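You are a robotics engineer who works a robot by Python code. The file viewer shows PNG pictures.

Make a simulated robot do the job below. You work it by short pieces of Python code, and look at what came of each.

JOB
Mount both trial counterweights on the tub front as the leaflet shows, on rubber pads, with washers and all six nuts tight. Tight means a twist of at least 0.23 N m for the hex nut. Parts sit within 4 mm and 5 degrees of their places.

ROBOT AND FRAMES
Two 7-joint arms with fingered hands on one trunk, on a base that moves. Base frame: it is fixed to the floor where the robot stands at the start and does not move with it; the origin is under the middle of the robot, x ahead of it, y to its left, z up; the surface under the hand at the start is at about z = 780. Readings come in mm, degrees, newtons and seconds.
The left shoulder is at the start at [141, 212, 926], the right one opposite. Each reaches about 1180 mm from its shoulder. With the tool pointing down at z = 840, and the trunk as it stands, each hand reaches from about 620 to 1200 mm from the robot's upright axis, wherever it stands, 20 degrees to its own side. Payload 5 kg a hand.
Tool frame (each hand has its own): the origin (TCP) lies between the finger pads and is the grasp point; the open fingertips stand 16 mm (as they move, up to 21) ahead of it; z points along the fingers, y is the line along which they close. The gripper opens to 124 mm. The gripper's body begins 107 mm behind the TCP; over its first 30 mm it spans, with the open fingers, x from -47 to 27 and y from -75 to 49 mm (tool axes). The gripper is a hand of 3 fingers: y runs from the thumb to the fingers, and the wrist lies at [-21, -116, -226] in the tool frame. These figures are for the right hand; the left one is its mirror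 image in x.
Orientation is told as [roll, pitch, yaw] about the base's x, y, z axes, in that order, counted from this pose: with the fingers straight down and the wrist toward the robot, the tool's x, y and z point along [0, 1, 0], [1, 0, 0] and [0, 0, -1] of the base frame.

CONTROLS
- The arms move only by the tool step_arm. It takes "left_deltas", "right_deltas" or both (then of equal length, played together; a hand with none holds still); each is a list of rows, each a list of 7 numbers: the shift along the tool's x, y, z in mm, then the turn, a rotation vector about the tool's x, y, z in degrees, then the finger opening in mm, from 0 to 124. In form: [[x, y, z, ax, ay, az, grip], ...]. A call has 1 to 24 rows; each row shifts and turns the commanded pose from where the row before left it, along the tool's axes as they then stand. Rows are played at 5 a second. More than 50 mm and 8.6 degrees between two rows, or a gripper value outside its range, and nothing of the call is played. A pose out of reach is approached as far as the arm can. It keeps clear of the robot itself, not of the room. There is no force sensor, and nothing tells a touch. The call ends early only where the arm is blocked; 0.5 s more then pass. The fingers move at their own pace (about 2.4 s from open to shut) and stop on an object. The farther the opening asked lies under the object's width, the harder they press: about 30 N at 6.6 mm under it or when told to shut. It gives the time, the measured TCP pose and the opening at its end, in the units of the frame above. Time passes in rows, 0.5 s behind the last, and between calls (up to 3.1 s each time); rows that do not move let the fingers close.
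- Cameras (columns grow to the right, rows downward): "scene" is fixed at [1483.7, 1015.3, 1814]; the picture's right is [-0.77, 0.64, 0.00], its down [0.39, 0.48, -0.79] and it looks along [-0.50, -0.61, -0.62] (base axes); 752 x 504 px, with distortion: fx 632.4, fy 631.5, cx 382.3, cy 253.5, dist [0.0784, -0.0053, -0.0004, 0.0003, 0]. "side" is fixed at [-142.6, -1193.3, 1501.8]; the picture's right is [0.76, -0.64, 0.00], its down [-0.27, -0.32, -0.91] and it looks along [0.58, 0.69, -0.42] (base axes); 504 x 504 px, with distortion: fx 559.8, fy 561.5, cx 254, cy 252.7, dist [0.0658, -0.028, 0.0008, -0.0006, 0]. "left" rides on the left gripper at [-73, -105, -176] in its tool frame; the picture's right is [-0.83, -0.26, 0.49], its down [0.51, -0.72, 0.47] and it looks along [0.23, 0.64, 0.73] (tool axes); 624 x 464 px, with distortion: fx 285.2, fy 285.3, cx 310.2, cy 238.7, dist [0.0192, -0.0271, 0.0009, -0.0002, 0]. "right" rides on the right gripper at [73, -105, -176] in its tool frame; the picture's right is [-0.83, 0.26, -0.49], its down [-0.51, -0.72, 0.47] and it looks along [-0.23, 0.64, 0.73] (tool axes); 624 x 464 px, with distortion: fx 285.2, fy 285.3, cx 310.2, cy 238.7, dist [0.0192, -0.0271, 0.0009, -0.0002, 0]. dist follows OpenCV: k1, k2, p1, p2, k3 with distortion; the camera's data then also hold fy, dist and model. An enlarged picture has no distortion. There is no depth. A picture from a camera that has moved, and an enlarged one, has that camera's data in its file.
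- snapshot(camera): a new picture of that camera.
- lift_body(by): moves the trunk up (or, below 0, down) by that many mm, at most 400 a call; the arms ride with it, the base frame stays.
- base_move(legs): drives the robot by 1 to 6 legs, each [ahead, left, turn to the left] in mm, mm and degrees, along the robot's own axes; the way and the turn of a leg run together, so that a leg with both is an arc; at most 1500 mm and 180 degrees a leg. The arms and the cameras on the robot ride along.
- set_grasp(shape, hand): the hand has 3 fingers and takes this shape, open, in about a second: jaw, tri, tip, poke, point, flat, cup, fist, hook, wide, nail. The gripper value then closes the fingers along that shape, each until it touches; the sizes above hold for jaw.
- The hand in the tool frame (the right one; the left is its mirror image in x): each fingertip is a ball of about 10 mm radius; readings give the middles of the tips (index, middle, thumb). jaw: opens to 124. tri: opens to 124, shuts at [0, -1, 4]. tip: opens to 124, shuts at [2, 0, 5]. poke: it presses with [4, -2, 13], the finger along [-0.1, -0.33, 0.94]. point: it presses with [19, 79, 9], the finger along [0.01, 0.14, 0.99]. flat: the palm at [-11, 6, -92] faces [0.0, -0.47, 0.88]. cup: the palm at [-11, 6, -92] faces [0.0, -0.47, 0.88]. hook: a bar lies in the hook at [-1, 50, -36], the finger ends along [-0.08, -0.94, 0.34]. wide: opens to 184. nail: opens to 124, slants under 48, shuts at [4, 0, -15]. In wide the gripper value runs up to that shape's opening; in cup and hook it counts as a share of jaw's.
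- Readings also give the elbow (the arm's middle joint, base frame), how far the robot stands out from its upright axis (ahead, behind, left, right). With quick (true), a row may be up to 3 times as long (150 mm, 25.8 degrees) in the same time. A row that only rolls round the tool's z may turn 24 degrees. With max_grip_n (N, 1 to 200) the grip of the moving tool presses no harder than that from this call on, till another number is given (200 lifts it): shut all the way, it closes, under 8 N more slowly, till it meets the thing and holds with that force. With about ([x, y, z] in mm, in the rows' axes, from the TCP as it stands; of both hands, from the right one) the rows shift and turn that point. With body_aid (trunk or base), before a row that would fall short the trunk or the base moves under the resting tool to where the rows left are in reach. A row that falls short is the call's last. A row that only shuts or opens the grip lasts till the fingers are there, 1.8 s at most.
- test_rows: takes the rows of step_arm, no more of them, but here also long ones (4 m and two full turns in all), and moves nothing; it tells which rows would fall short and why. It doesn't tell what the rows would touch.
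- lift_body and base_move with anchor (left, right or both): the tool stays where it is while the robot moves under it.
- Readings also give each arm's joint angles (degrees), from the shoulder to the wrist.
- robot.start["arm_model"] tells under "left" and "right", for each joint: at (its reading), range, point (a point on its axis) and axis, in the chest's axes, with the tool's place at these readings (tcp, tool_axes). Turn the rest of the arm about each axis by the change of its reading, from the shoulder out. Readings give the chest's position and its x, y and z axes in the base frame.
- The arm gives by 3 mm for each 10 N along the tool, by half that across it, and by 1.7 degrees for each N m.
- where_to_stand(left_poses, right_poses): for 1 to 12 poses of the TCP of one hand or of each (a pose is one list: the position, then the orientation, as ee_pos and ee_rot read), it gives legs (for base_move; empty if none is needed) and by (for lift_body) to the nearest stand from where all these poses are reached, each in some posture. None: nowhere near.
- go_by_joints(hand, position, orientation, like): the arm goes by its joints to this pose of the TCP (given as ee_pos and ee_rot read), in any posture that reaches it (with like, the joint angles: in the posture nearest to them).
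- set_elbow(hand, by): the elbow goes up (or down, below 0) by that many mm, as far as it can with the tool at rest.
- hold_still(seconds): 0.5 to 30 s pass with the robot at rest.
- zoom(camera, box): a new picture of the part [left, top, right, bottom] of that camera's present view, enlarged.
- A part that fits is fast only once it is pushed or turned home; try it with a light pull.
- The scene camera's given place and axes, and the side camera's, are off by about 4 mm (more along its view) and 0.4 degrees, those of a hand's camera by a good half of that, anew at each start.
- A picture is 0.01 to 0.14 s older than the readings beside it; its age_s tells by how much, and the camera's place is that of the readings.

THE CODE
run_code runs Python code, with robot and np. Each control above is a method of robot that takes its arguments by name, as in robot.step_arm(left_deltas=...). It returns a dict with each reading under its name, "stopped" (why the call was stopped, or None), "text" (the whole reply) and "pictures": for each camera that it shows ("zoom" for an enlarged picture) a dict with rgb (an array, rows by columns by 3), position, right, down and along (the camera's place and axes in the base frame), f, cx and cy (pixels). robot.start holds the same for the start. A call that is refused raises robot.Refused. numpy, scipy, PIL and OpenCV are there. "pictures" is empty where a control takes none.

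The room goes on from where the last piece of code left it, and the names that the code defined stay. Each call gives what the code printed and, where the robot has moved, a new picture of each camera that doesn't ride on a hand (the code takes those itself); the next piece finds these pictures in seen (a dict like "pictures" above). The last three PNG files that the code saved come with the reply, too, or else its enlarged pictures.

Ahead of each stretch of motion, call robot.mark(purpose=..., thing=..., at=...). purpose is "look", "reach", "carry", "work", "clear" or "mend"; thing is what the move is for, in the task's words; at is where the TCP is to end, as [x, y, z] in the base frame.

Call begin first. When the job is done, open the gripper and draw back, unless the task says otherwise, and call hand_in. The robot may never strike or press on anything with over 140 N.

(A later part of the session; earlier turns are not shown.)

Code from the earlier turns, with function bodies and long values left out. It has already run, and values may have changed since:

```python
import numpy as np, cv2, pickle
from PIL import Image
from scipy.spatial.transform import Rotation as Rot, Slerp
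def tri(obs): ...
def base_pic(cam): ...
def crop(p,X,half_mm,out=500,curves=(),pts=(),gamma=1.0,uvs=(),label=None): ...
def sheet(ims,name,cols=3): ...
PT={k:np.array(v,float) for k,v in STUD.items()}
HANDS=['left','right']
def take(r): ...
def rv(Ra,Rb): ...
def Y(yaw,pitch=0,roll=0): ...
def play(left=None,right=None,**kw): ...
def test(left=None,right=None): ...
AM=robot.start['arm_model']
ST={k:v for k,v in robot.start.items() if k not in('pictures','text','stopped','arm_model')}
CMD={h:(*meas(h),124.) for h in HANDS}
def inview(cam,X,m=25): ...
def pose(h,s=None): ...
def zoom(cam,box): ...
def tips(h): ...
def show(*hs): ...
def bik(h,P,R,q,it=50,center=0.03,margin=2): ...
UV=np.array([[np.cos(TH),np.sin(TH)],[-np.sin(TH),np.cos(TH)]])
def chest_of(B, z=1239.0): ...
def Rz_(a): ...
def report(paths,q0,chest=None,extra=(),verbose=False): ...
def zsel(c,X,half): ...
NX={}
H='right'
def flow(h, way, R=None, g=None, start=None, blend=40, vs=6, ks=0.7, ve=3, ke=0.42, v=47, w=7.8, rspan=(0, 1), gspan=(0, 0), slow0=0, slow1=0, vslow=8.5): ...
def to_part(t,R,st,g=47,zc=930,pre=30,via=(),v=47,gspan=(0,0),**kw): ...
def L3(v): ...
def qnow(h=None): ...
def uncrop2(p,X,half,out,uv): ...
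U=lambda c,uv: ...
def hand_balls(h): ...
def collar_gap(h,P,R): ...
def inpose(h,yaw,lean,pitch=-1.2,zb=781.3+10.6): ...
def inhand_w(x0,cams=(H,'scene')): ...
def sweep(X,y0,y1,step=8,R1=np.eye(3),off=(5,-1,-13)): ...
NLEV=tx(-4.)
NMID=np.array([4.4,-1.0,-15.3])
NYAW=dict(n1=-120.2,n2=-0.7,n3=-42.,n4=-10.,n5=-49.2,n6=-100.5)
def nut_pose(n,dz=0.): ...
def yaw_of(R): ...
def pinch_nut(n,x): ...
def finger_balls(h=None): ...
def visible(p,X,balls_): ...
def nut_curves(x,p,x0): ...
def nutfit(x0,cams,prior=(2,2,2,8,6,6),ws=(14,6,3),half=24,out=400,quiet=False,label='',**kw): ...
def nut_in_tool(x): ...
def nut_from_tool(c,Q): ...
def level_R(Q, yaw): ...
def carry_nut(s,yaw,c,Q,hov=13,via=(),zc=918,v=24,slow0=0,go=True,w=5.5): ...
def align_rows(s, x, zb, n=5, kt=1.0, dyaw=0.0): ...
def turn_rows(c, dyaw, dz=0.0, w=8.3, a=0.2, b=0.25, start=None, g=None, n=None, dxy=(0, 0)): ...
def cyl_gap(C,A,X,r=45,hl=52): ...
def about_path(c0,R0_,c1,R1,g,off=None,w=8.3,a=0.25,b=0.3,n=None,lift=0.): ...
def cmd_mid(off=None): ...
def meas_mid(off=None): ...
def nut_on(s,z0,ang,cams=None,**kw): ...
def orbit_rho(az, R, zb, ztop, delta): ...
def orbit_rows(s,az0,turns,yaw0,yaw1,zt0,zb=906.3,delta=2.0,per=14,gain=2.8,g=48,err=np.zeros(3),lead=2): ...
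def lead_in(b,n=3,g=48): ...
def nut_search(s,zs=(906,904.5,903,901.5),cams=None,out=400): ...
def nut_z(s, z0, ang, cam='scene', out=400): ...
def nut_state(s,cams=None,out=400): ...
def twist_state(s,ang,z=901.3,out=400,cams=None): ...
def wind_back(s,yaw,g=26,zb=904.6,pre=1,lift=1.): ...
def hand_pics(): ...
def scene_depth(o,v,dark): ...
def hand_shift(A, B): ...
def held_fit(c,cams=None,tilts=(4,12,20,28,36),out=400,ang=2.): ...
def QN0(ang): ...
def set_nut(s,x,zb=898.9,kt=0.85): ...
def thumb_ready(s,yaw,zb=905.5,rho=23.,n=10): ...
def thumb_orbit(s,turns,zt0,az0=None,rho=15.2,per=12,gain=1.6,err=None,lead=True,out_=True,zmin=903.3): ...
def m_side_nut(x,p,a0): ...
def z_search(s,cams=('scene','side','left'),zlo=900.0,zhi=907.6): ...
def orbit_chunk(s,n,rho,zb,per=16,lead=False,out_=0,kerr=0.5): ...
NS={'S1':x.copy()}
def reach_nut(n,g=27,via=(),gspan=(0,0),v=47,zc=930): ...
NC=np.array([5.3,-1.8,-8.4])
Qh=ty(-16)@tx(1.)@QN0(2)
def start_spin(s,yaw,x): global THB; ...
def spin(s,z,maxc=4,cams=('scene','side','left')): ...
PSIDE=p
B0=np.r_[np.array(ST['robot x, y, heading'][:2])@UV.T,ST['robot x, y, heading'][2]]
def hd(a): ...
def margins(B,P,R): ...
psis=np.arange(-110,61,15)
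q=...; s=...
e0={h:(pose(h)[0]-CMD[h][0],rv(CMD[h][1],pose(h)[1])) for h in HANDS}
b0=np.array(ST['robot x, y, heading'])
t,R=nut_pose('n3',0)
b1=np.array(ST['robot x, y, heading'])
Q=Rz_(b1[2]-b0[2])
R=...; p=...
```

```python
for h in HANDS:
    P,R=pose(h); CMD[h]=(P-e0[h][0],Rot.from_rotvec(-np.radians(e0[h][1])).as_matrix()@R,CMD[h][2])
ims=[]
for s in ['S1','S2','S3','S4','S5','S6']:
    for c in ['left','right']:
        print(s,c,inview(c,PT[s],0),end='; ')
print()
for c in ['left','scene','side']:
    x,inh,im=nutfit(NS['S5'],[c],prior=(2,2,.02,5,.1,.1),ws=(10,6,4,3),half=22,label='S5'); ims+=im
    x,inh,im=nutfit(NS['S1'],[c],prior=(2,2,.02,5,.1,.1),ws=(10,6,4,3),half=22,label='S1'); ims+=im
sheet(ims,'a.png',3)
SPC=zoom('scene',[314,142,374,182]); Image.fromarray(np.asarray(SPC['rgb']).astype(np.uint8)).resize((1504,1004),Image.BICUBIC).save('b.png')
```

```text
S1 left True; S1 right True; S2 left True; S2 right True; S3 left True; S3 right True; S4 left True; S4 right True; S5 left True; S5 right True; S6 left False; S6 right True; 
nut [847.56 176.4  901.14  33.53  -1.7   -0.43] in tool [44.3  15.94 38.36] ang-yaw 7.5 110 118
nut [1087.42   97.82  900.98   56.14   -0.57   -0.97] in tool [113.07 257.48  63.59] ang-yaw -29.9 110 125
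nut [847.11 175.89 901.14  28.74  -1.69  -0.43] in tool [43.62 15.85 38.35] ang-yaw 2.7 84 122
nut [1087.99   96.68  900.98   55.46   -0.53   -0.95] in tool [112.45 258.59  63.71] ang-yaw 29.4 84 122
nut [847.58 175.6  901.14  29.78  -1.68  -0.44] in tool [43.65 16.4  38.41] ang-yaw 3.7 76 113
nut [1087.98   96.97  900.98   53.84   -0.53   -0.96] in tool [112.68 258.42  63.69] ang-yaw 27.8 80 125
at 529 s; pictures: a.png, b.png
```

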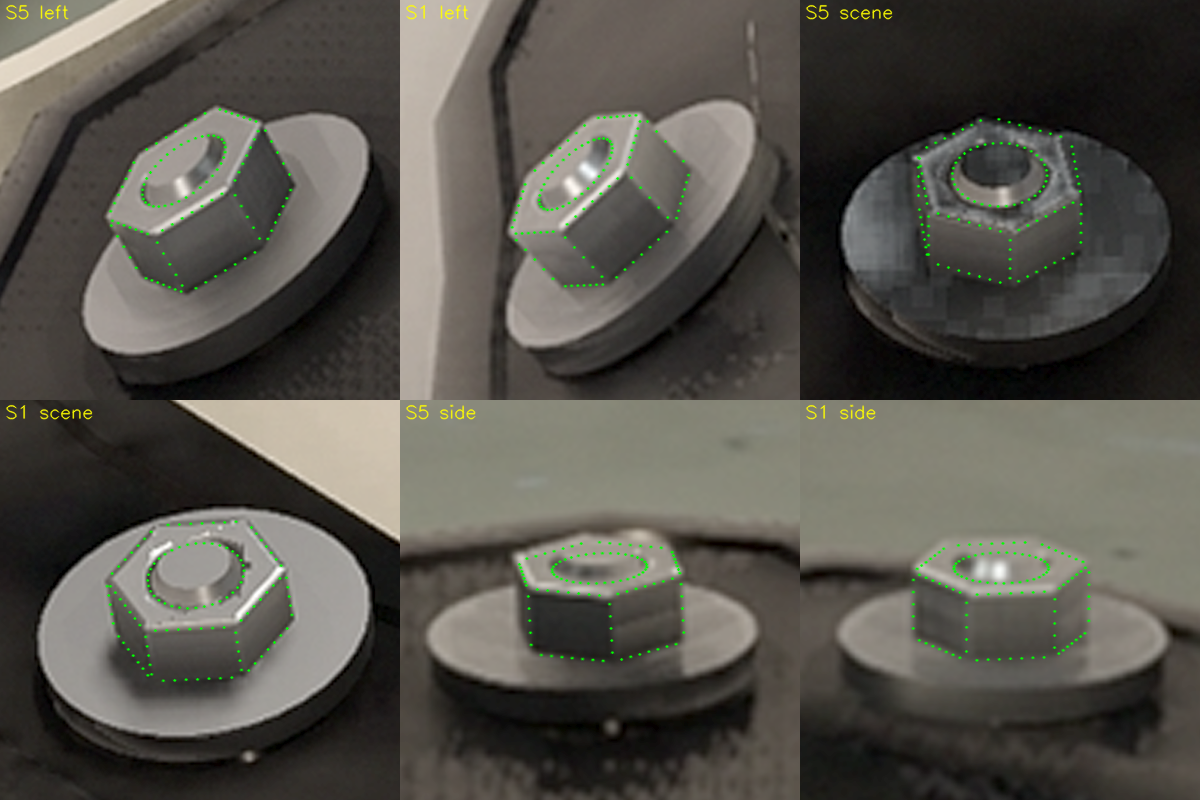

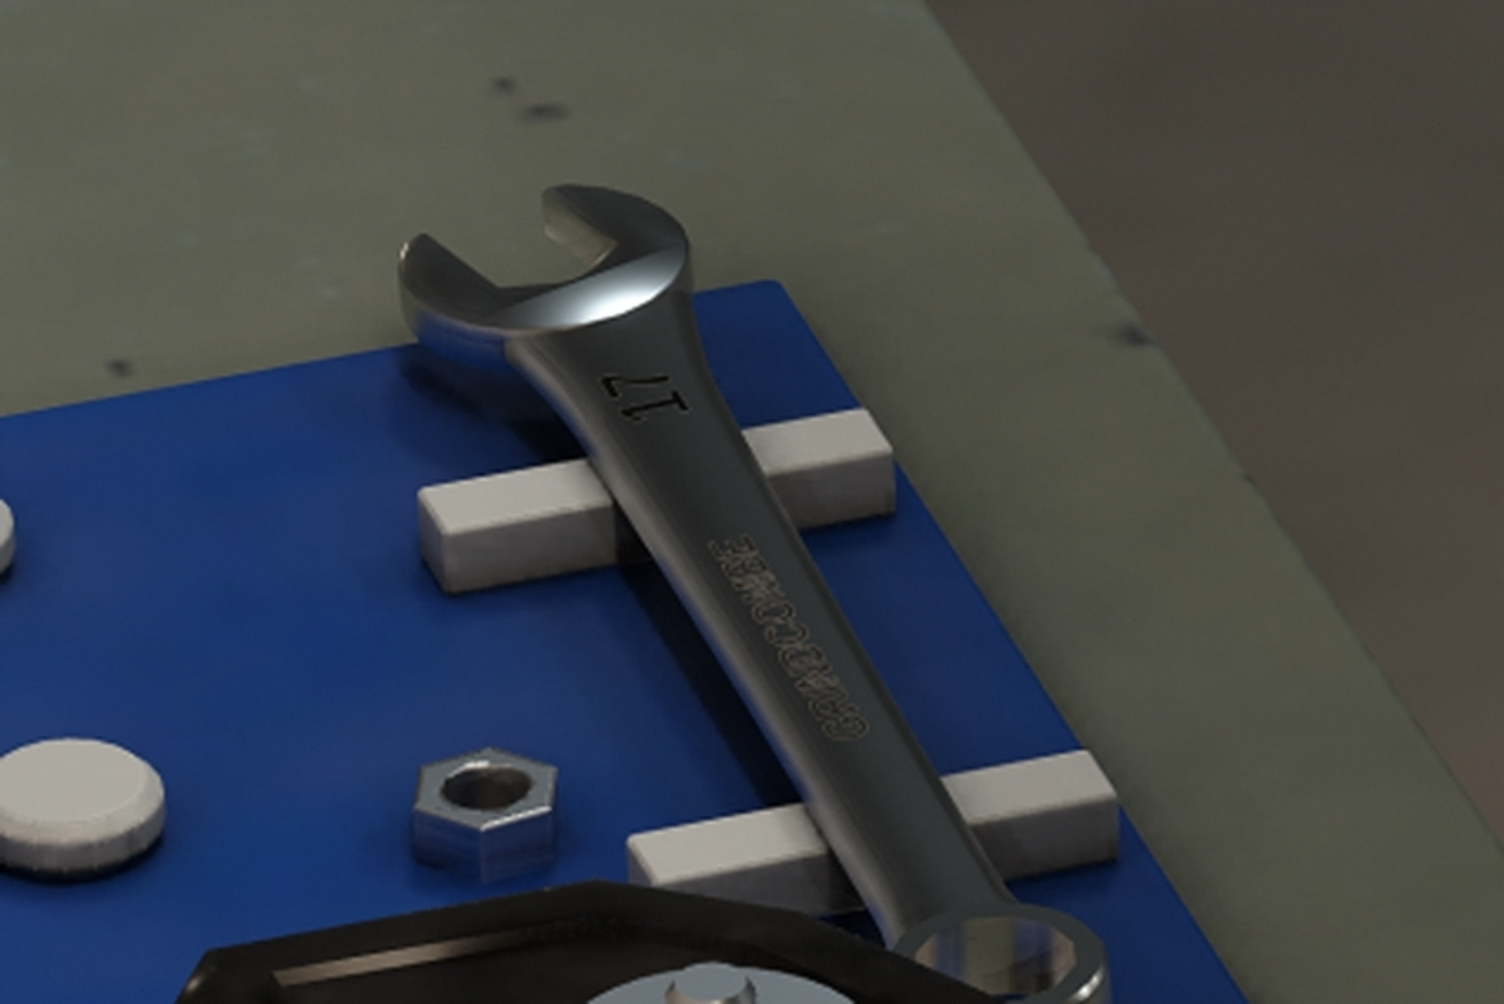

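```python
NYAW['n3']=-41.
t,R=nut_pose('n3',2.5); a=to_part(t,R,CMD[H],g=27,zc=938); print(np.round([q[0] for q in a]).tolist())
x,ims=reach_nut('n3',zc=938)
if x is not None:
    x,inh,im=pinch_nut('n3',x); sheet(ims+im,'a.png',4)
```

```text
[[803.0, 143.0, 937.0], [800.0, 127.0, 936.0], [792.0, 95.0, 936.0], [782.0, 50.0, 934.0], [772.0, 4.0, 933.0], [762.0, -41.0, 932.0], [751.0, -86.0, 931.0], [741.0, -131.0, 930.0], [731.0, -176.0, 929.0], [721.0, -222.0, 928.0], [710.0, -267.0, 927.0], [700.0, -312.0, 925.0], [690.0, -357.0, 922.0], [681.0, -397.0, 901.0], [678.0, -407.0, 859.0], [678.0, -407.0, 830.0], [679.0, -407.0, 810.0], [679.0, -408.0, 798.0], [680.0, -408.0, 790.0], [680.0, -409.0, 785.0]]
go 20  | right margin 22 (j4) room 91 dq 5.4 err 0.0 end [119, 71, -119, 93, 42, -41, 78]
right p [ 680.9 -409.7  787.3] rpy [ -0.1  -3.8 -43.3] dp [ 0.87 -1.13  2.16] dr [0.03 0.22 0.18] g 28.0 tips [[4.4, 24.5, -14.0], [-12.7, -4.6, -56.0], [2.7, -23.4, -15.9]] q [120, 71, -120, 93, 42, -42, 77] elb [179.0, -325.0, 1213.0]
stop 195 t 534.2 chest [198.0, 360.2, 1235.2] base [142.7, 379.4, -18.7]
nut [ 681.84 -404.37  795.38   18.51   -0.89   -0.19] in tool [ 4.52 -2.41 -8.29] ang-yaw 1.8 90 92
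correct [-0.61  0.72 -4.66]
right p [ 680.5 -408.5  785.2] rpy [ -0.1  -3.7 -43.3] dp [ 1.15 -0.69  4.74] dr [0.13 0.26 0.22] g 10.0 tips [[5.4, 12.6, -14.2], [-13.0, -4.3, -66.2], [2.9, -17.9, -17.1]] q [120, 71, -120, 93, 42, -41, 77] elb [182.0, -326.0, 1213.0]
stop 196 t 536.6 chest [197.8, 360.5, 1235.2] base [142.7, 379.4, -18.7]
nut [ 681.06 -403.42  795.61   17.23   -0.34   -1.06] in tool [  4.06  -2.46 -10.62] ang-yaw 0.5 183 230
at 537 s; pictures: scene, side, a.png
```

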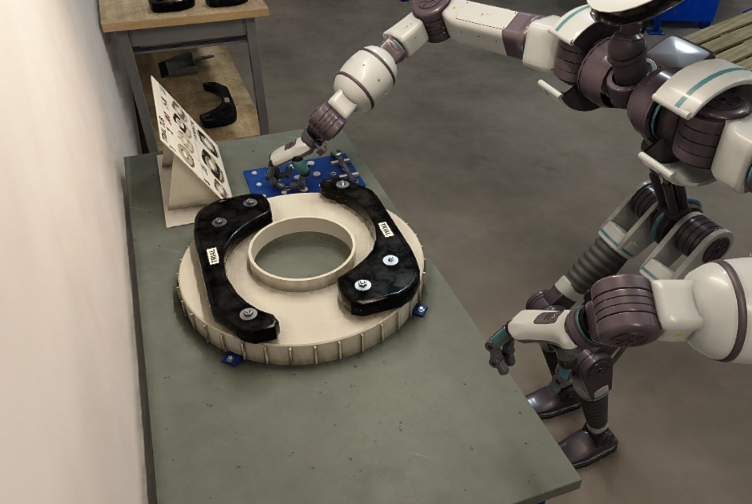

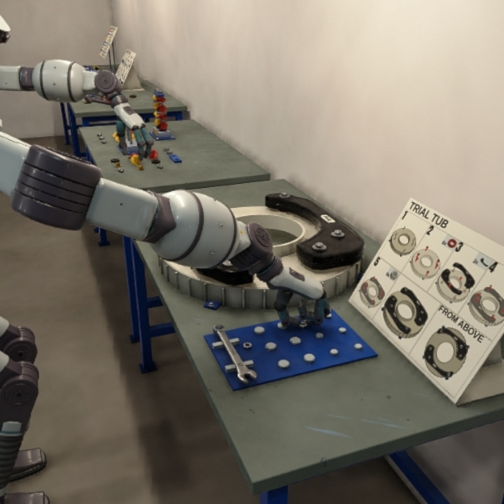

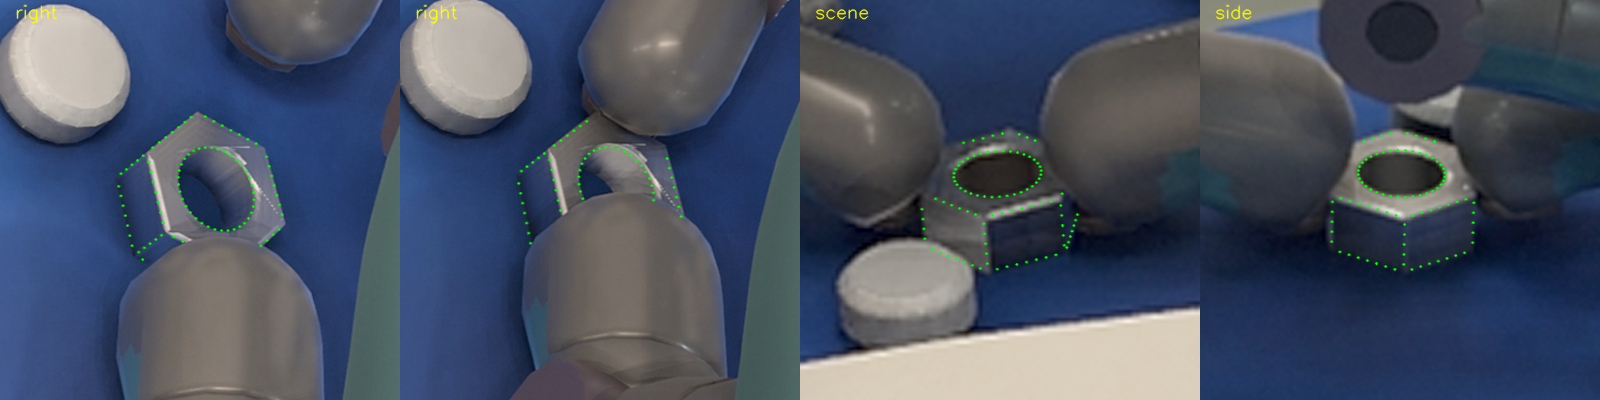

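```python
p,R,g=CMD[H]; CMD[H]=(p+[0.3,-0.6,1.2],R,g)
kw=dict(hov=14.5,slow0=18,v=44,w=7.6,ks=0.45,ke=0.42,via=[])
b,_=carry_nut('S4',-36,NC,Qh,go=False,**kw); print(np.round([q[0] for q in b]).tolist())
x,ims=carry_nut('S4',-36,NC,Qh,**kw); sheet(ims,'a.png',4)
```

```text
carry 24  | right margin 14 (j4) room 93 dq 4.6 err 0.0 end [121, 40, -108, 129, 39, -77, 122]
[[680.0, -408.0, 788.0], [680.0, -408.0, 796.0], [680.0, -408.0, 804.0], [680.0, -408.0, 817.0], [680.0, -408.0, 837.0], [680.0, -408.0, 867.0], [681.0, -394.0, 905.0], [686.0, -355.0, 918.0], [691.0, -313.0, 918.0], [696.0, -271.0, 918.0], [700.0, -229.0, 918.0], [705.0, -186.0, 918.0], [710.0, -144.0, 918.0], [715.0, -102.0, 918.0], [720.0, -60.0, 918.0], [725.0, -17.0, 918.0], [730.0, 25.0, 918.0], [735.0, 66.0, 918.0], [738.0, 96.0, 918.0], [741.0, 117.0, 918.0], [742.0, 132.0, 918.0], [743.0, 141.0, 916.0], [744.0, 145.0, 912.0], [744.0, 145.0, 908.0]]
carry 24  | right margin 14 (j4) room 93 dq 4.6 err 0.0 end [121, 40, -108, 129, 39, -77, 122]
right p [744.2 145.6 907. ] rpy [ 15.9  -0.8 -36.2] dp [ 0.44  0.12 -0.48] dr [-0.    0.2  -0.03] g 8.4 tips [[5.4, 12.6, -14.2], [-13.1, -2.2, -69.0], [2.9, -17.9, -17.1]] q [120, 40, -108, 128, 39, -77, 122] elb [422.0, -240.0, 1231.0]
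stop 197 t 541.8 chest [198.2, 360.1, 1236.7] base [142.7, 379.4, -18.7]
nut [743.59 148.97 917.18 -32.66   3.31  -2.73] in tool [ 5.08 -2.36 -9.13] roll in hand 11.6 pitch 0.6 score 274 0.81
to stud (lower face) [-0.15 -0.58 -6.67]
at 542 s; pictures: scene, side, a.png
```

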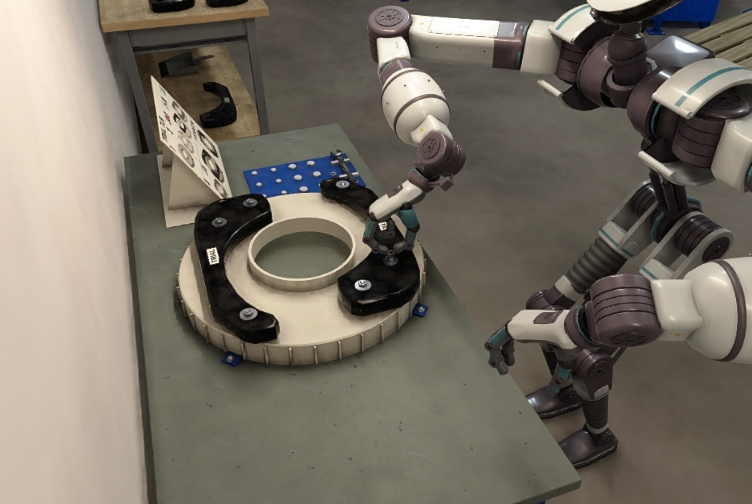

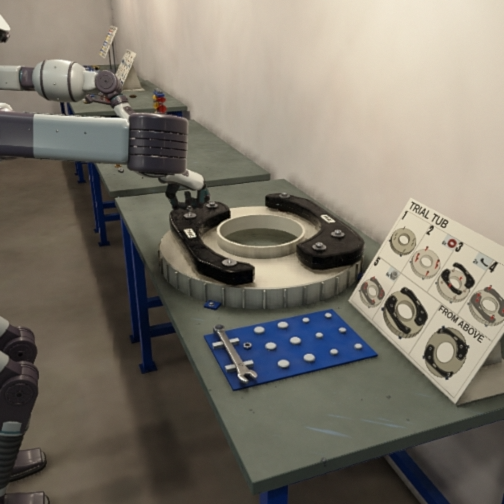

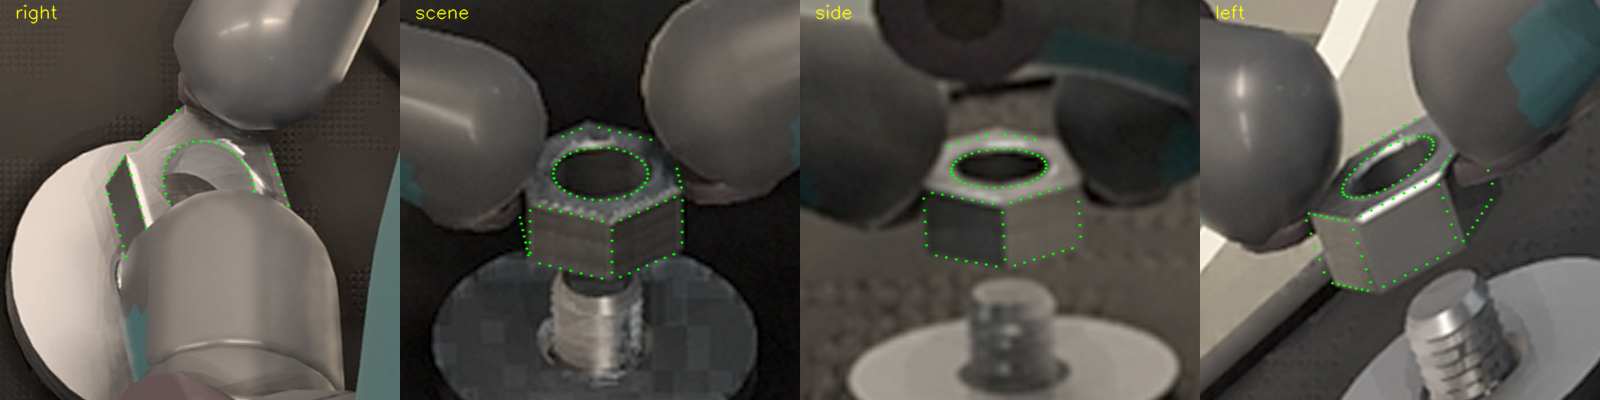

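```python
x,ims=set_nut('S4',x)
if abs(x[2]-906.9)<0.7 and np.hypot(*(x[:2]-PT['S4'][:2]))<0.9:
    x,im=start_spin('S4',-34,x); ims+=im
sheet(ims,'a.png',4)
```

```text
right p [744.3 144.7 897.7] rpy [ 12.3  -0.6 -36.2] dp [ 0.77 -0.09  0.27] dr [ 0.06  0.15 -0.09] g 8.4 tips [[5.4, 12.6, -14.2], [-13.1, -2.2, -69.0], [2.9, -17.9, -17.1]] q [120, 38, -109, 127, 40, -79, 120] elb [432.0, -232.0, 1231.0]
stop 198 t 543.1 chest [198.3, 360.3, 1236.8] base [142.7, 379.4, -18.7]
nut [743.63 148.87 906.38 -33.49  -1.63  -0.75] in tool [ 4.74 -2.92 -7.87] ang-yaw 2.5 258 344
to stud [ 0.19 -0.01 -3.84]
 | right margin 16 (j4) room 150 dq 1.9 err 0.0 end [125, 32, -111, 122, 44, -87, 113]
right p [770.4 130.5 915.1] rpy [ -0.   -5.9 -33.8] dp [ 0.35 -0.33  0.35] dr [0.06 0.11 0.2 ] g 89.0 tips [[0.5, 54.1, 4.9], [-13.0, -5.0, -57.6], [0.3, -57.1, 3.9]] q [125, 32, -111, 122, 44, -86, 113] elb [474.0, -195.0, 1266.0]
stop 199 t 547.6 chest [197.5, 359.7, 1238.5] base [142.7, 379.4, -18.7]
thumb [-20.1   13.29   2.84] index [815.84 100.71 915.76]
nut [743.81 148.95 906.66 -34.08  -0.68  -1.34] in tool [  0.52 -33.07   5.08] ang-yaw -0.3 339 440
 | right margin 22 (j4) room 163 dq 0.9 err 0.0 end [125, 32, -111, 117, 45, -83, 110]
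right p [805.8 112.5 914. ] rpy [  0.1  -5.9 -34. ] dp [ 1.32 -1.85  0.16] dr [0.14 0.07 0.04] g 85.6 tips [[0.5, 54.1, 4.9], [-13.0, -5.0, -57.6], [-2.2, -52.8, 4.2]] q [125, 32, -111, 117, 45, -83, 109] elb [474.0, -196.0, 1266.0]
stop 200 t 552.9 chest [196.8, 359.1, 1236.6] base [142.7, 379.3, -18.7]
thumb rho 19.804302783420567 z 904.4176076608051
[743.45 148.98 905.06  16.39  -1.28  -0.04]
at 553 s; pictures: scene, side, a.png
```

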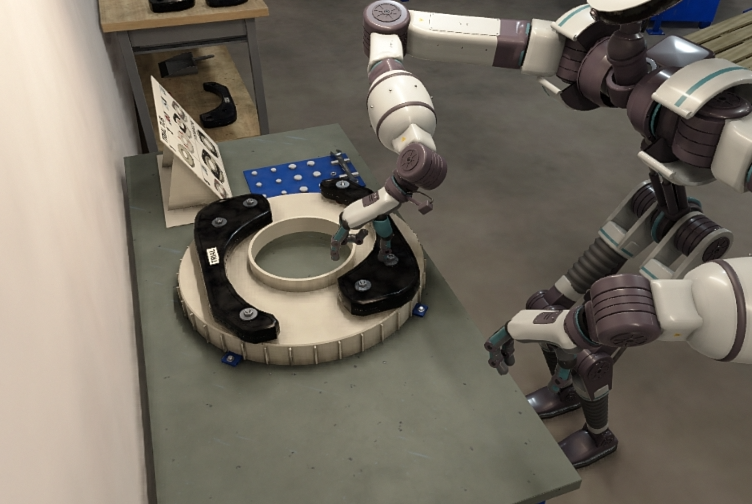

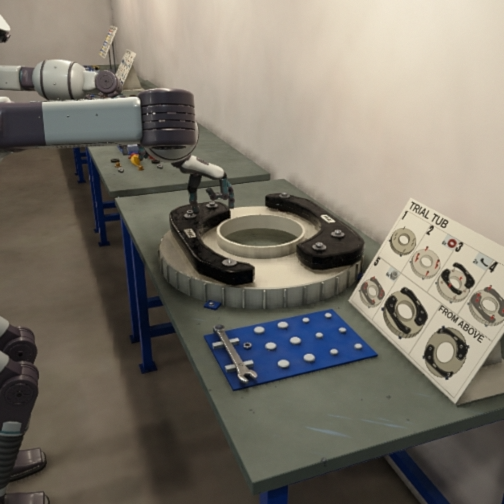

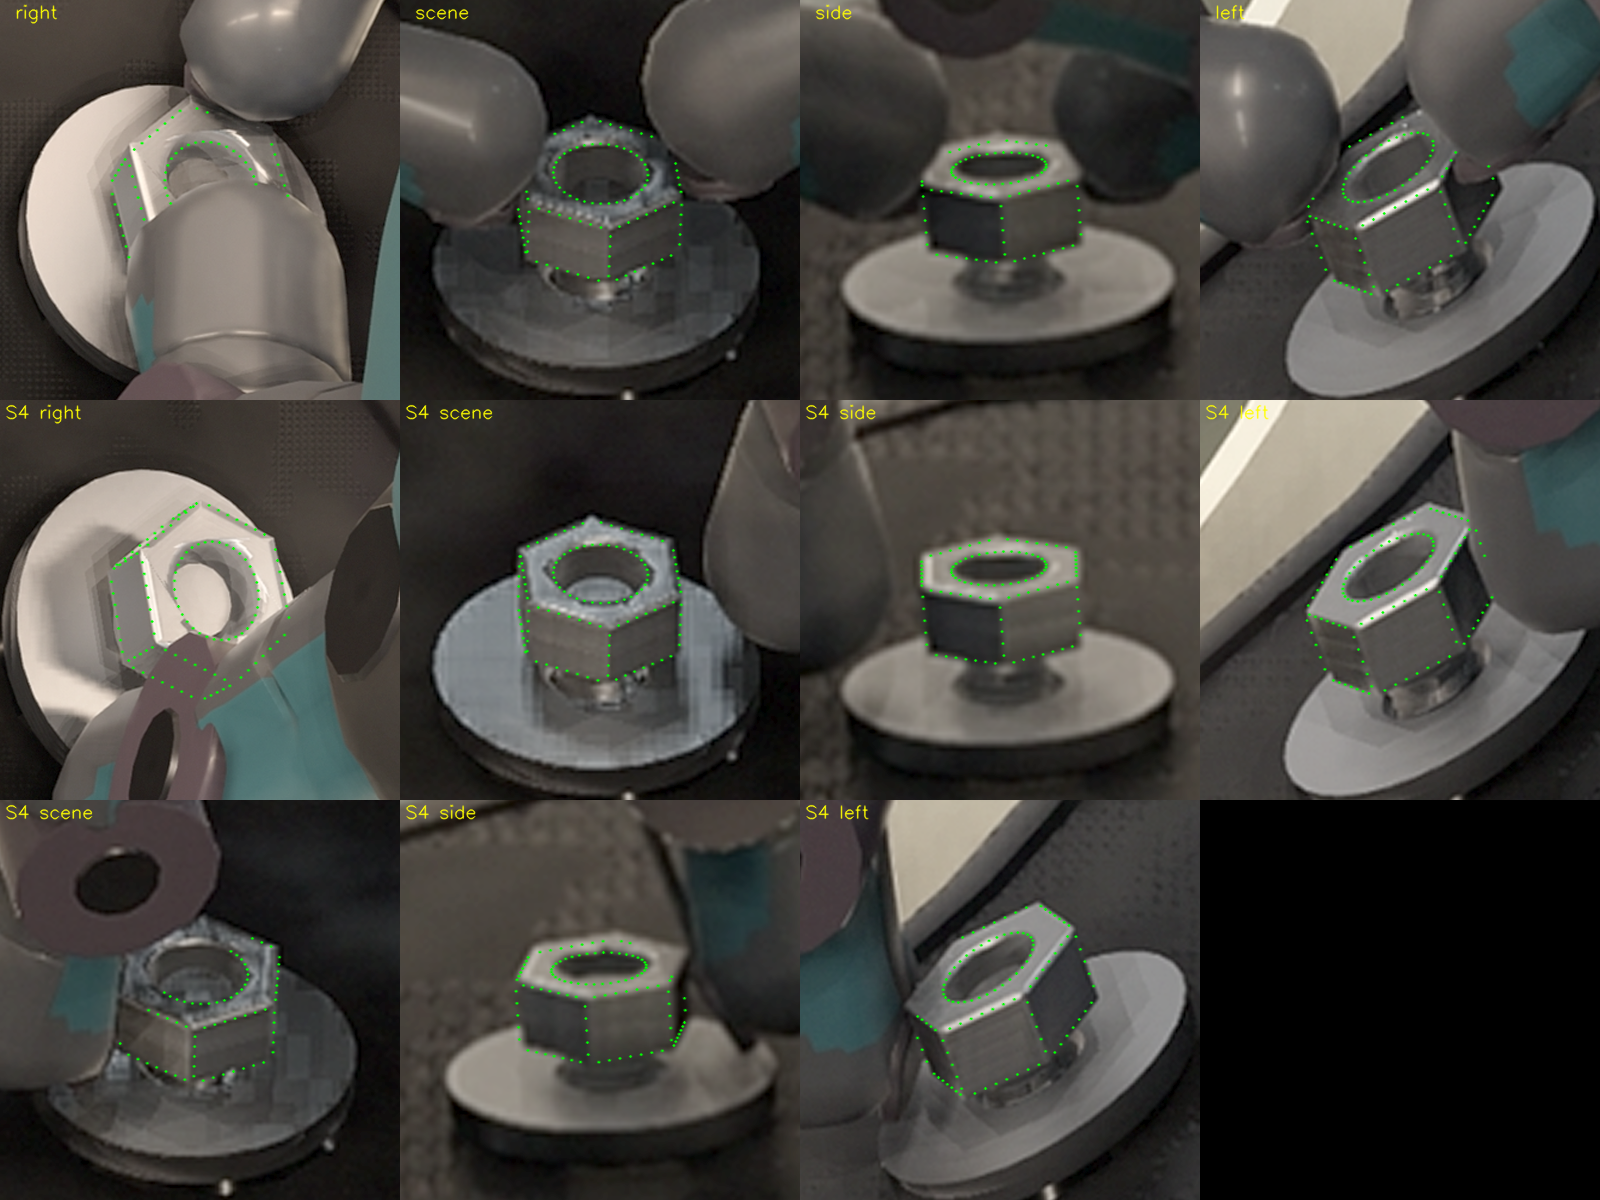

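```python
x,ims=spin('S4',x[2]); sheet(ims,'a.png',3)
```

```text
dp [-0.99 -0.15 -0.68]
thumb rho 17.001957246260517 z 903.9455943987795
[743.51 148.86 903.82  38.44  -0.79  -1.18]
dp [ 0.92 -1.03  0.29]
thumb rho 19.552160009403735 z 904.573297449876
[744.2  149.25 902.35   7.65  -0.1   -0.61]
dp [-1.43 -0.53 -0.39]
thumb rho 16.879645310928847 z 903.3017941439566
[743.71 148.82 901.45  48.07  -0.72  -1.11]
at 569 s; pictures: scene, side, a.png
```

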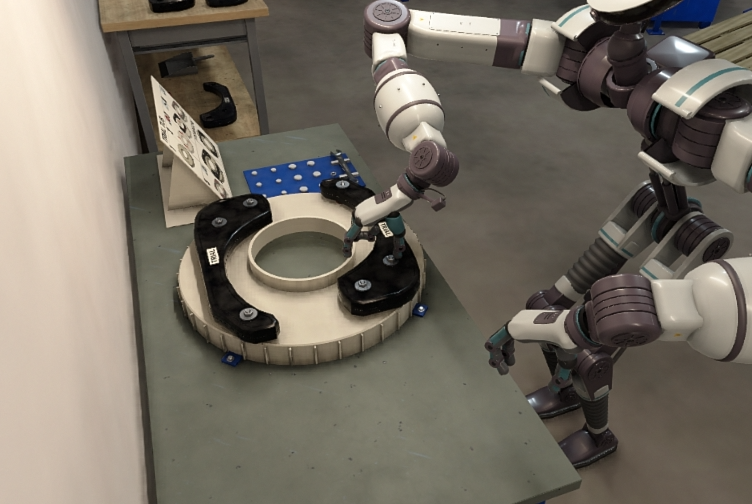

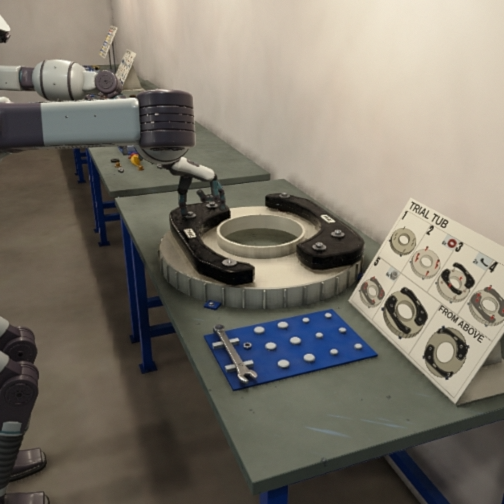

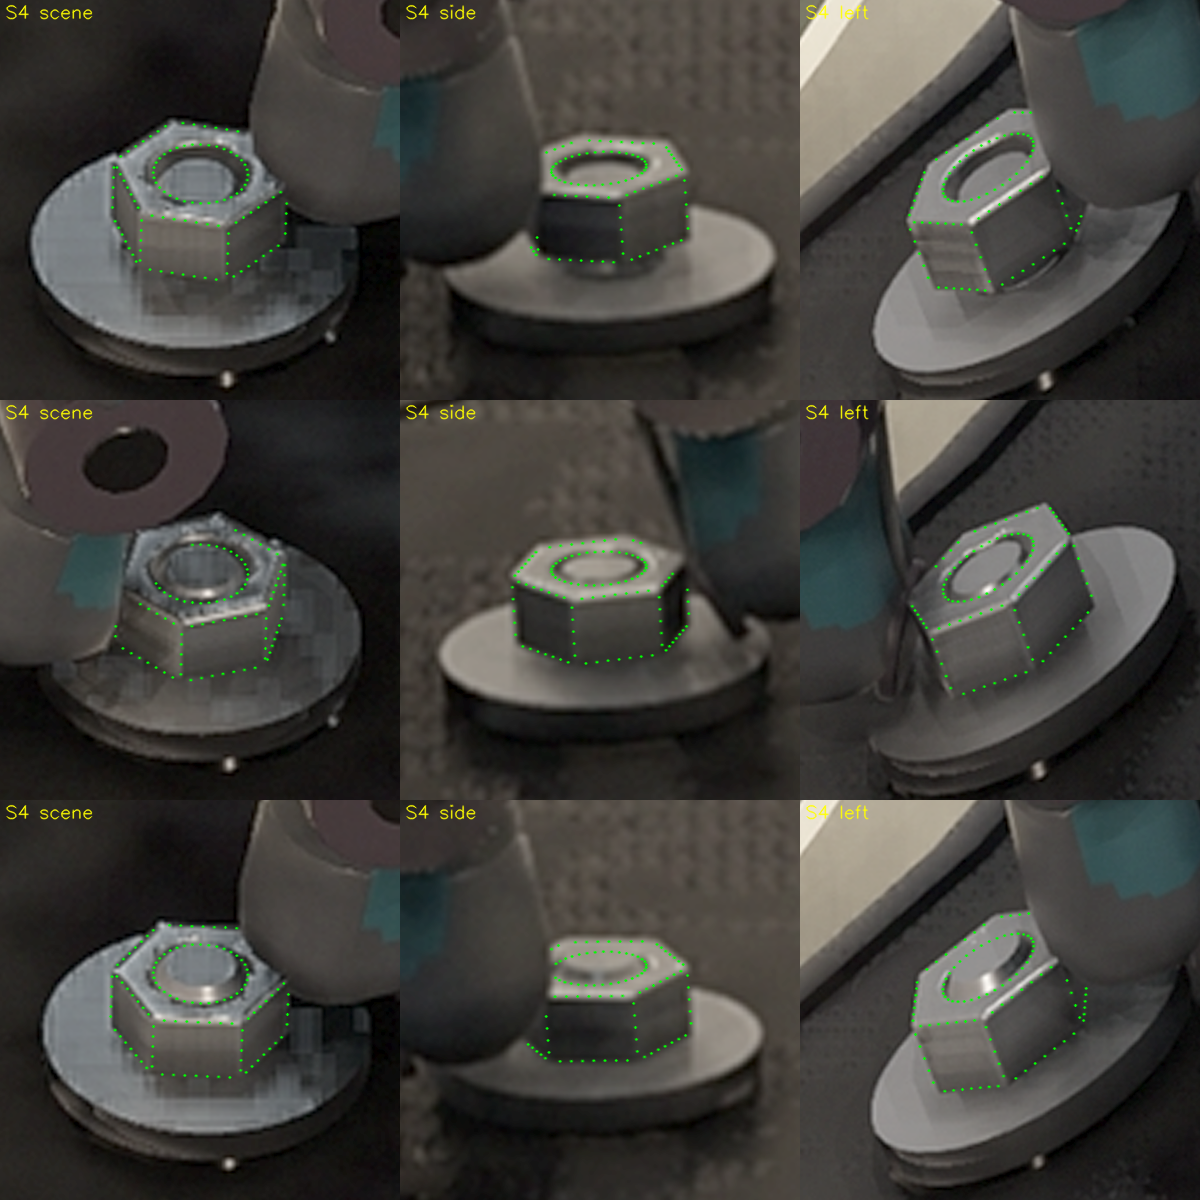

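```python
b=orbit_chunk('S4',17,12.6,903.3,out_=1); play(right=b); show(H)
x,ims=z_search('S4'); print(x); NS['S4']=x.copy()
x6,_,im2=nutfit(NX['n6'],['side','scene'],prior=(2,2,.05,8,.2,.2)); sheet(ims+im2,'a.png',5)
t,R=nut_pose('n6',2.5); a=to_part(t,R,CMD[H],g=27,gspan=(0.04,0.3),zc=938); print(len(a),report({H:a},{H:qnow()}))
print(np.round([q[0] for q in a]).tolist())
for yaw in (-36,-50,-65,-80):
    Rr=level_R(Qh,yaw); tt=PT['S6']+[0,0,14]-Rr@NC
    cc=flow(H,[[t[0],t[1],918],tt+[0,0,10],tt],Rr,start=a[-1],rspan=(0.12,0.93))
    print(yaw,report({H:a+cc},{H:qnow()}))
```

```text
right p [779.2 135.7 913.7] rpy [  0.1  -6.  -34. ] dp [0.63 0.83 0.76] dr [ 0.07 -0.05  0.03] g 85.6 tips [[0.5, 54.1, 4.9], [-13.0, -5.0, -57.6], [2.9, -53.1, 4.5]] q [125, 31, -111, 121, 44, -86, 113] elb [479.0, -189.0, 1265.0]
stop 204 t 573.1 chest [197.8, 360.7, 1237.8] base [142.8, 379.4, -18.7]
[743.5  148.6  900.8   13.68  -0.04  -0.04]
nut [ 525.93 -384.29  795.4    18.83    0.07   -0.1 ] in tool [-572.91   67.79  125.27] ang-yaw -7.2 186 209
21  | right margin 14 (j4) room 77 dq 5.2 err 0.0 end [120, 75, -122, 107, 46, -86, 129]
[[778.0, 135.0, 921.0], [775.0, 128.0, 934.0], [761.0, 100.0, 937.0], [741.0, 59.0, 936.0], [721.0, 19.0, 935.0], [701.0, -22.0, 933.0], [681.0, -63.0, 932.0], [661.0, -103.0, 931.0], [641.0, -142.0, 930.0], [622.0, -181.0, 929.0], [602.0, -221.0, 928.0], [582.0, -262.0, 927.0], [561.0, -303.0, 925.0], [541.0, -343.0, 920.0], [525.0, -377.0, 896.0], [521.0, -384.0, 856.0], [521.0, -384.0, 828.0], [521.0, -384.0, 809.0], [521.0, -385.0, 798.0], [521.0, -385.0, 790.0], [521.0, -386.0, 785.0]]
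-36  | right margin 14 (j4) room 77 dq 8.6 err 0.0 end [129, 83, -117, 124, 48, -47, 81]
-50  | right margin 14 (j4) room 77 dq 8.8 err 0.0 end [128, 81, -117, 127, 40, -59, 100]
-65  | right margin 14 (j4) room 77 dq 7.2 err 0.0 end [127, 77, -117, 129, 38, -72, 117]
-80  | right margin 14 (j4) room 77 dq 5.2 err 0.0 end [127, 72, -116, 129, 40, -84, 132]
at 573 s; pictures: scene, side, a.png
```

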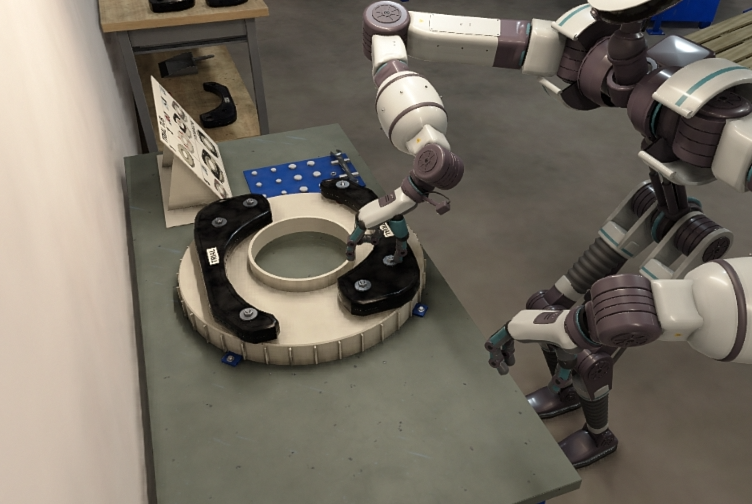

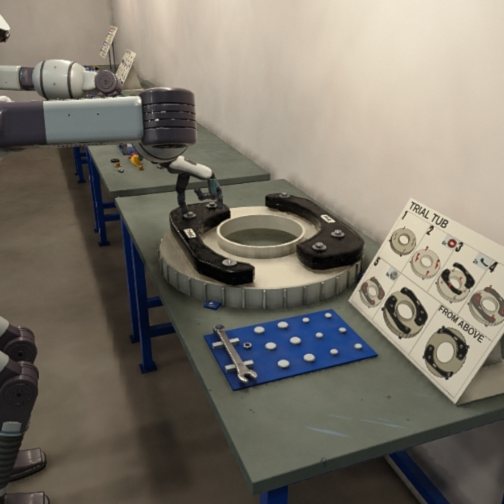

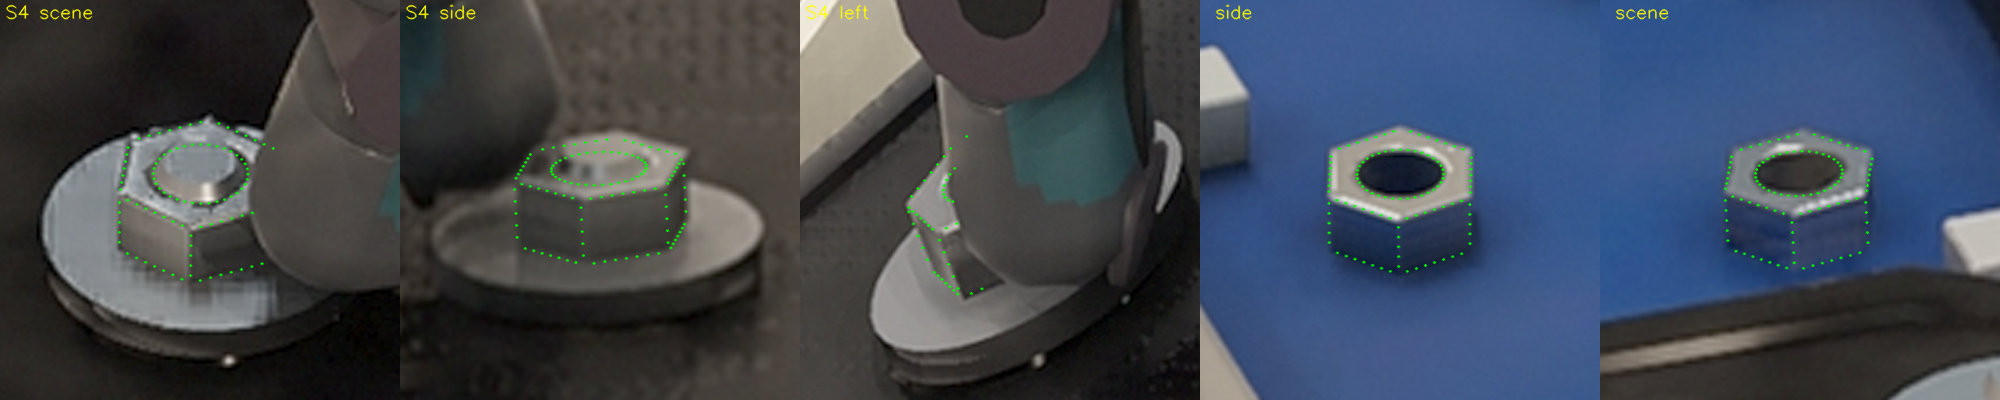

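```python
def T2(a,b): 
    X,e=tri([(PSIDE,(np.array(a)+.5)/2-.5),(SPC,(np.array(b)+.5)/2-.5)]); return X.round(1),e.round(2)
print('rest A right end far/top',T2((512,279),(628,836)),' near/top',T2((530,309),(650,872)))
print('rest A left end',T2((207,343),(1117,797)),T2((224,373),(1087,750)))
print('rest B right end',T2((683,543),(442,531)),T2((704,580),(419,490)))
print('rest B left end',T2((360,616),(893,449)),T2((379,651),(866,409)))
print('A right alt',T2((512,279),(650,872)),T2((530,309),(628,836)))
print('jaw tips',T2((636,783),(545,188)),T2((724,744),(424,235)),'inner corners',T2((578,733),(615,241)),T2((660,693),(500,288)))
print('ring',T2((286,147),(1000,965)))
```

```text
rest A right end far/top (array([ 522.8, -356.2,  800.3]), array([1.33, 1.33]))  near/top (array([ 522.3, -357.6,  794.3]), array([1.5, 1.5]))
rest A left end (array([ 468.7, -331.1,  796.6]), array([0.05, 0.05])) (array([ 465. , -341.6,  797.1]), array([0.12, 0.12]))
rest B right end (array([ 495. , -436.3,  796.8]), array([0.2, 0.2])) (array([ 490.9, -446.8,  796.5]), array([0.17, 0.17]))
rest B left end (array([ 438.6, -416.3,  796.8]), array([0.01, 0.01])) (array([ 435. , -426.5,  796.8]), array([0.13, 0.13]))
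A right alt (array([ 524.2, -352.2,  797.6]), array([0.02, 0.02])) (array([ 520.9, -361.6,  797. ]), array([0.13, 0.13]))
jaw tips (array([ 439.5, -489.7,  803.3]), array([0.24, 0.24])) (array([ 458.1, -490.6,  802.6]), array([0.14, 0.14])) inner corners (array([ 440.8, -472.9,  803.2]), array([0.33, 0.33])) (array([ 458.8, -473. ,  802.7]), array([0.18, 0.18]))
ring (array([ 512.2, -297.8,  805.5]), array([0.28, 0.28]))
at 573 s; pictures: none, as the robot has not moved
```

```python
NX['n6']=np.array([525.85,-384.4,795.5,19.1,0,0]); NYAW['n6']=-104.; NMID0=NMID.copy(); NMID=np.array([2.6,-1.8,-15.3])
t,R=nut_pose('n6',2.5)
a=to_part(t+[0,0,2.5],R,CMD[H],g=26,gspan=(0.04,0.3),zc=938); print('go',len(a),report({H:a},{H:qnow()}),test(right=a))
robot.mark(purpose='reach',thing='hex nut',at=L3(t-[0,0,2])); r=play(right=a); show(H)
x,inh,ims=nutfit(NX['n6'],[H],prior=(2,2,.05,5,.2,.2),half=40,out=500)
T=tips(H); print('thumb',T[2],'from end face',(T[2][:2]-[520.9,-361.6])@[0.94,-0.34])
sheet(ims+[crop(zsel(c,x[:3],48),x[:3],40,500,gamma=.7) for c in ('scene','side')],'a.png')
Image.fromarray(np.asarray(base_pic(H)['rgb']).astype(np.uint8)).resize((1248,928),Image.BICUBIC).save('b.png')
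```

```text
go 21  | right margin 13 (j6) room 74 dq 5.1 err 0.0 end [120, 74, -121, 106, 48, -87, 131] every row is in reach
right fingertips at the last pose, as now bent (base frame): [[507.0, -439.0, 787.0], [513.0, -374.0, 845.0], [540.0, -337.0, 780.0]]
right p [ 523.8 -386.4  787.1] rpy [  -0.1   -4.1 -106.5] dp [ 1.29  0.01 -0.52] dr [-0.08  0.12  0.03] g 27.1 tips [[4.8, 22.9, -15.5], [-13.1, -4.1, -56.5], [2.5, -23.9, -16.9]] q [119, 74, -120, 106, 48, -88, 132] elb [158.0, -326.0, 1217.0]
stop 205 t 577.6 chest [198.2, 359.5, 1238.6] base [142.7, 379.4, -18.7]
nut [ 526.73 -384.46  795.5    18.88    0.02    0.06] in tool [ 2.21 -2.07 -8.53] ang-yaw 5.3 95 99
thumb [ 533.36 -363.09  802.29] from end face 12.219193427459444
at 578 s; pictures: scene, side, a.png, b.png
```

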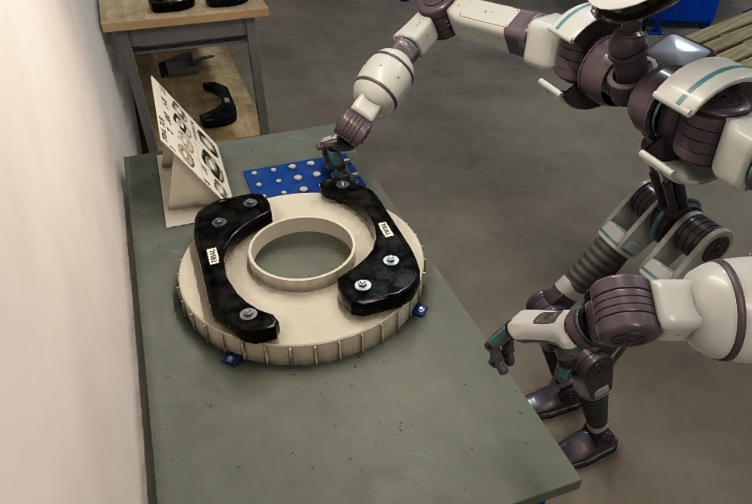

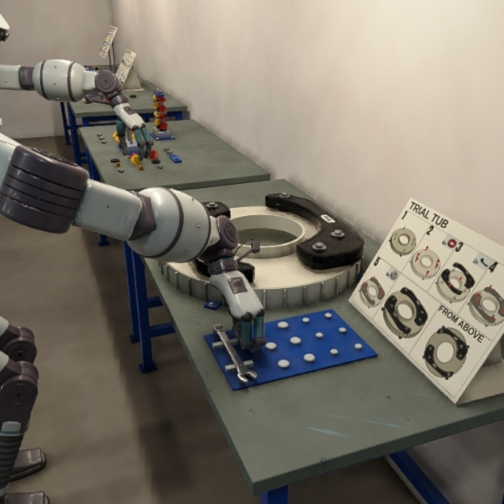

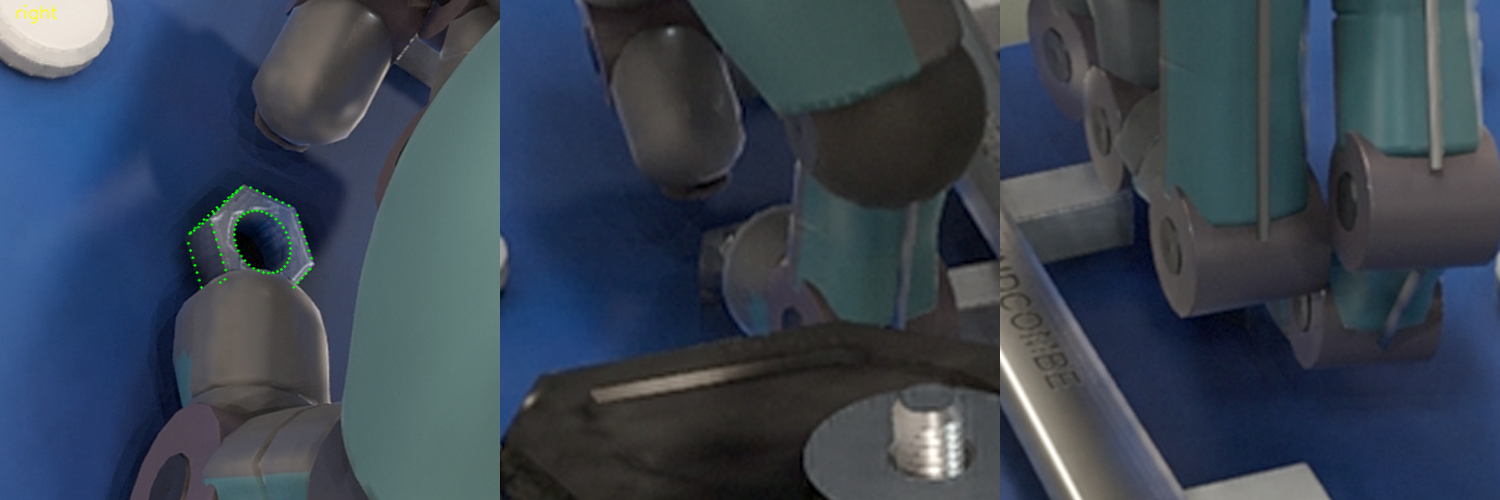

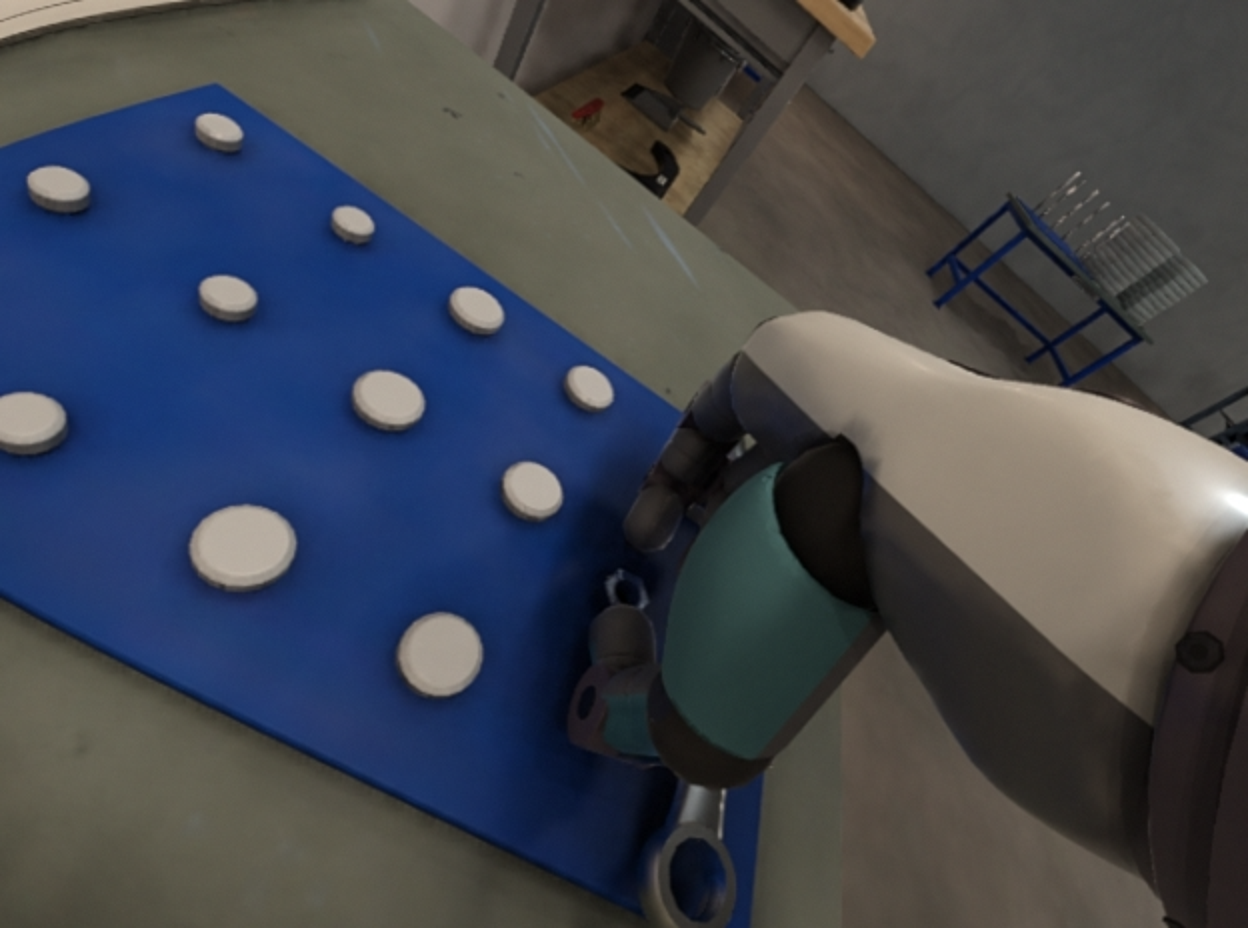

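```python
PRING=zoom(H,[293,386,397,464]); Image.fromarray(np.asarray(PRING['rgb']).astype(np.uint8)).resize((1248,928),Image.BICUBIC).save('b.png')
NMID=np.array([2.9,-1.8,-15.3]); x,inh,im=pinch_nut('n6',x); NMID=NMID0.copy(); sheet(im,'a.png',3)
```

```text
correct [-0.73 -0.01 -4.47]
right p [ 522.  -386.7  784.7] rpy [  -0.    -4.1 -106.4] dp [ 0.22 -0.3   1.53] dr [-0.09  0.04  0.08] g 10.3 tips [[4.6, 13.7, -13.6], [-13.2, -3.9, -62.7], [3.1, -17.9, -16.5]] q [118, 74, -120, 106, 48, -87, 132] elb [156.0, -327.0, 1213.0]
stop 206 t 579.7 chest [198.1, 359.8, 1238.6] base [142.7, 379.4, -18.7]
nut [ 525.55 -385.35  795.97   17.23   -0.03    0.97] in tool [  2.99  -1.49 -11.39] ang-yaw 3.6 69 79
at 580 s; pictures: scene, side, b.png, a.png
```

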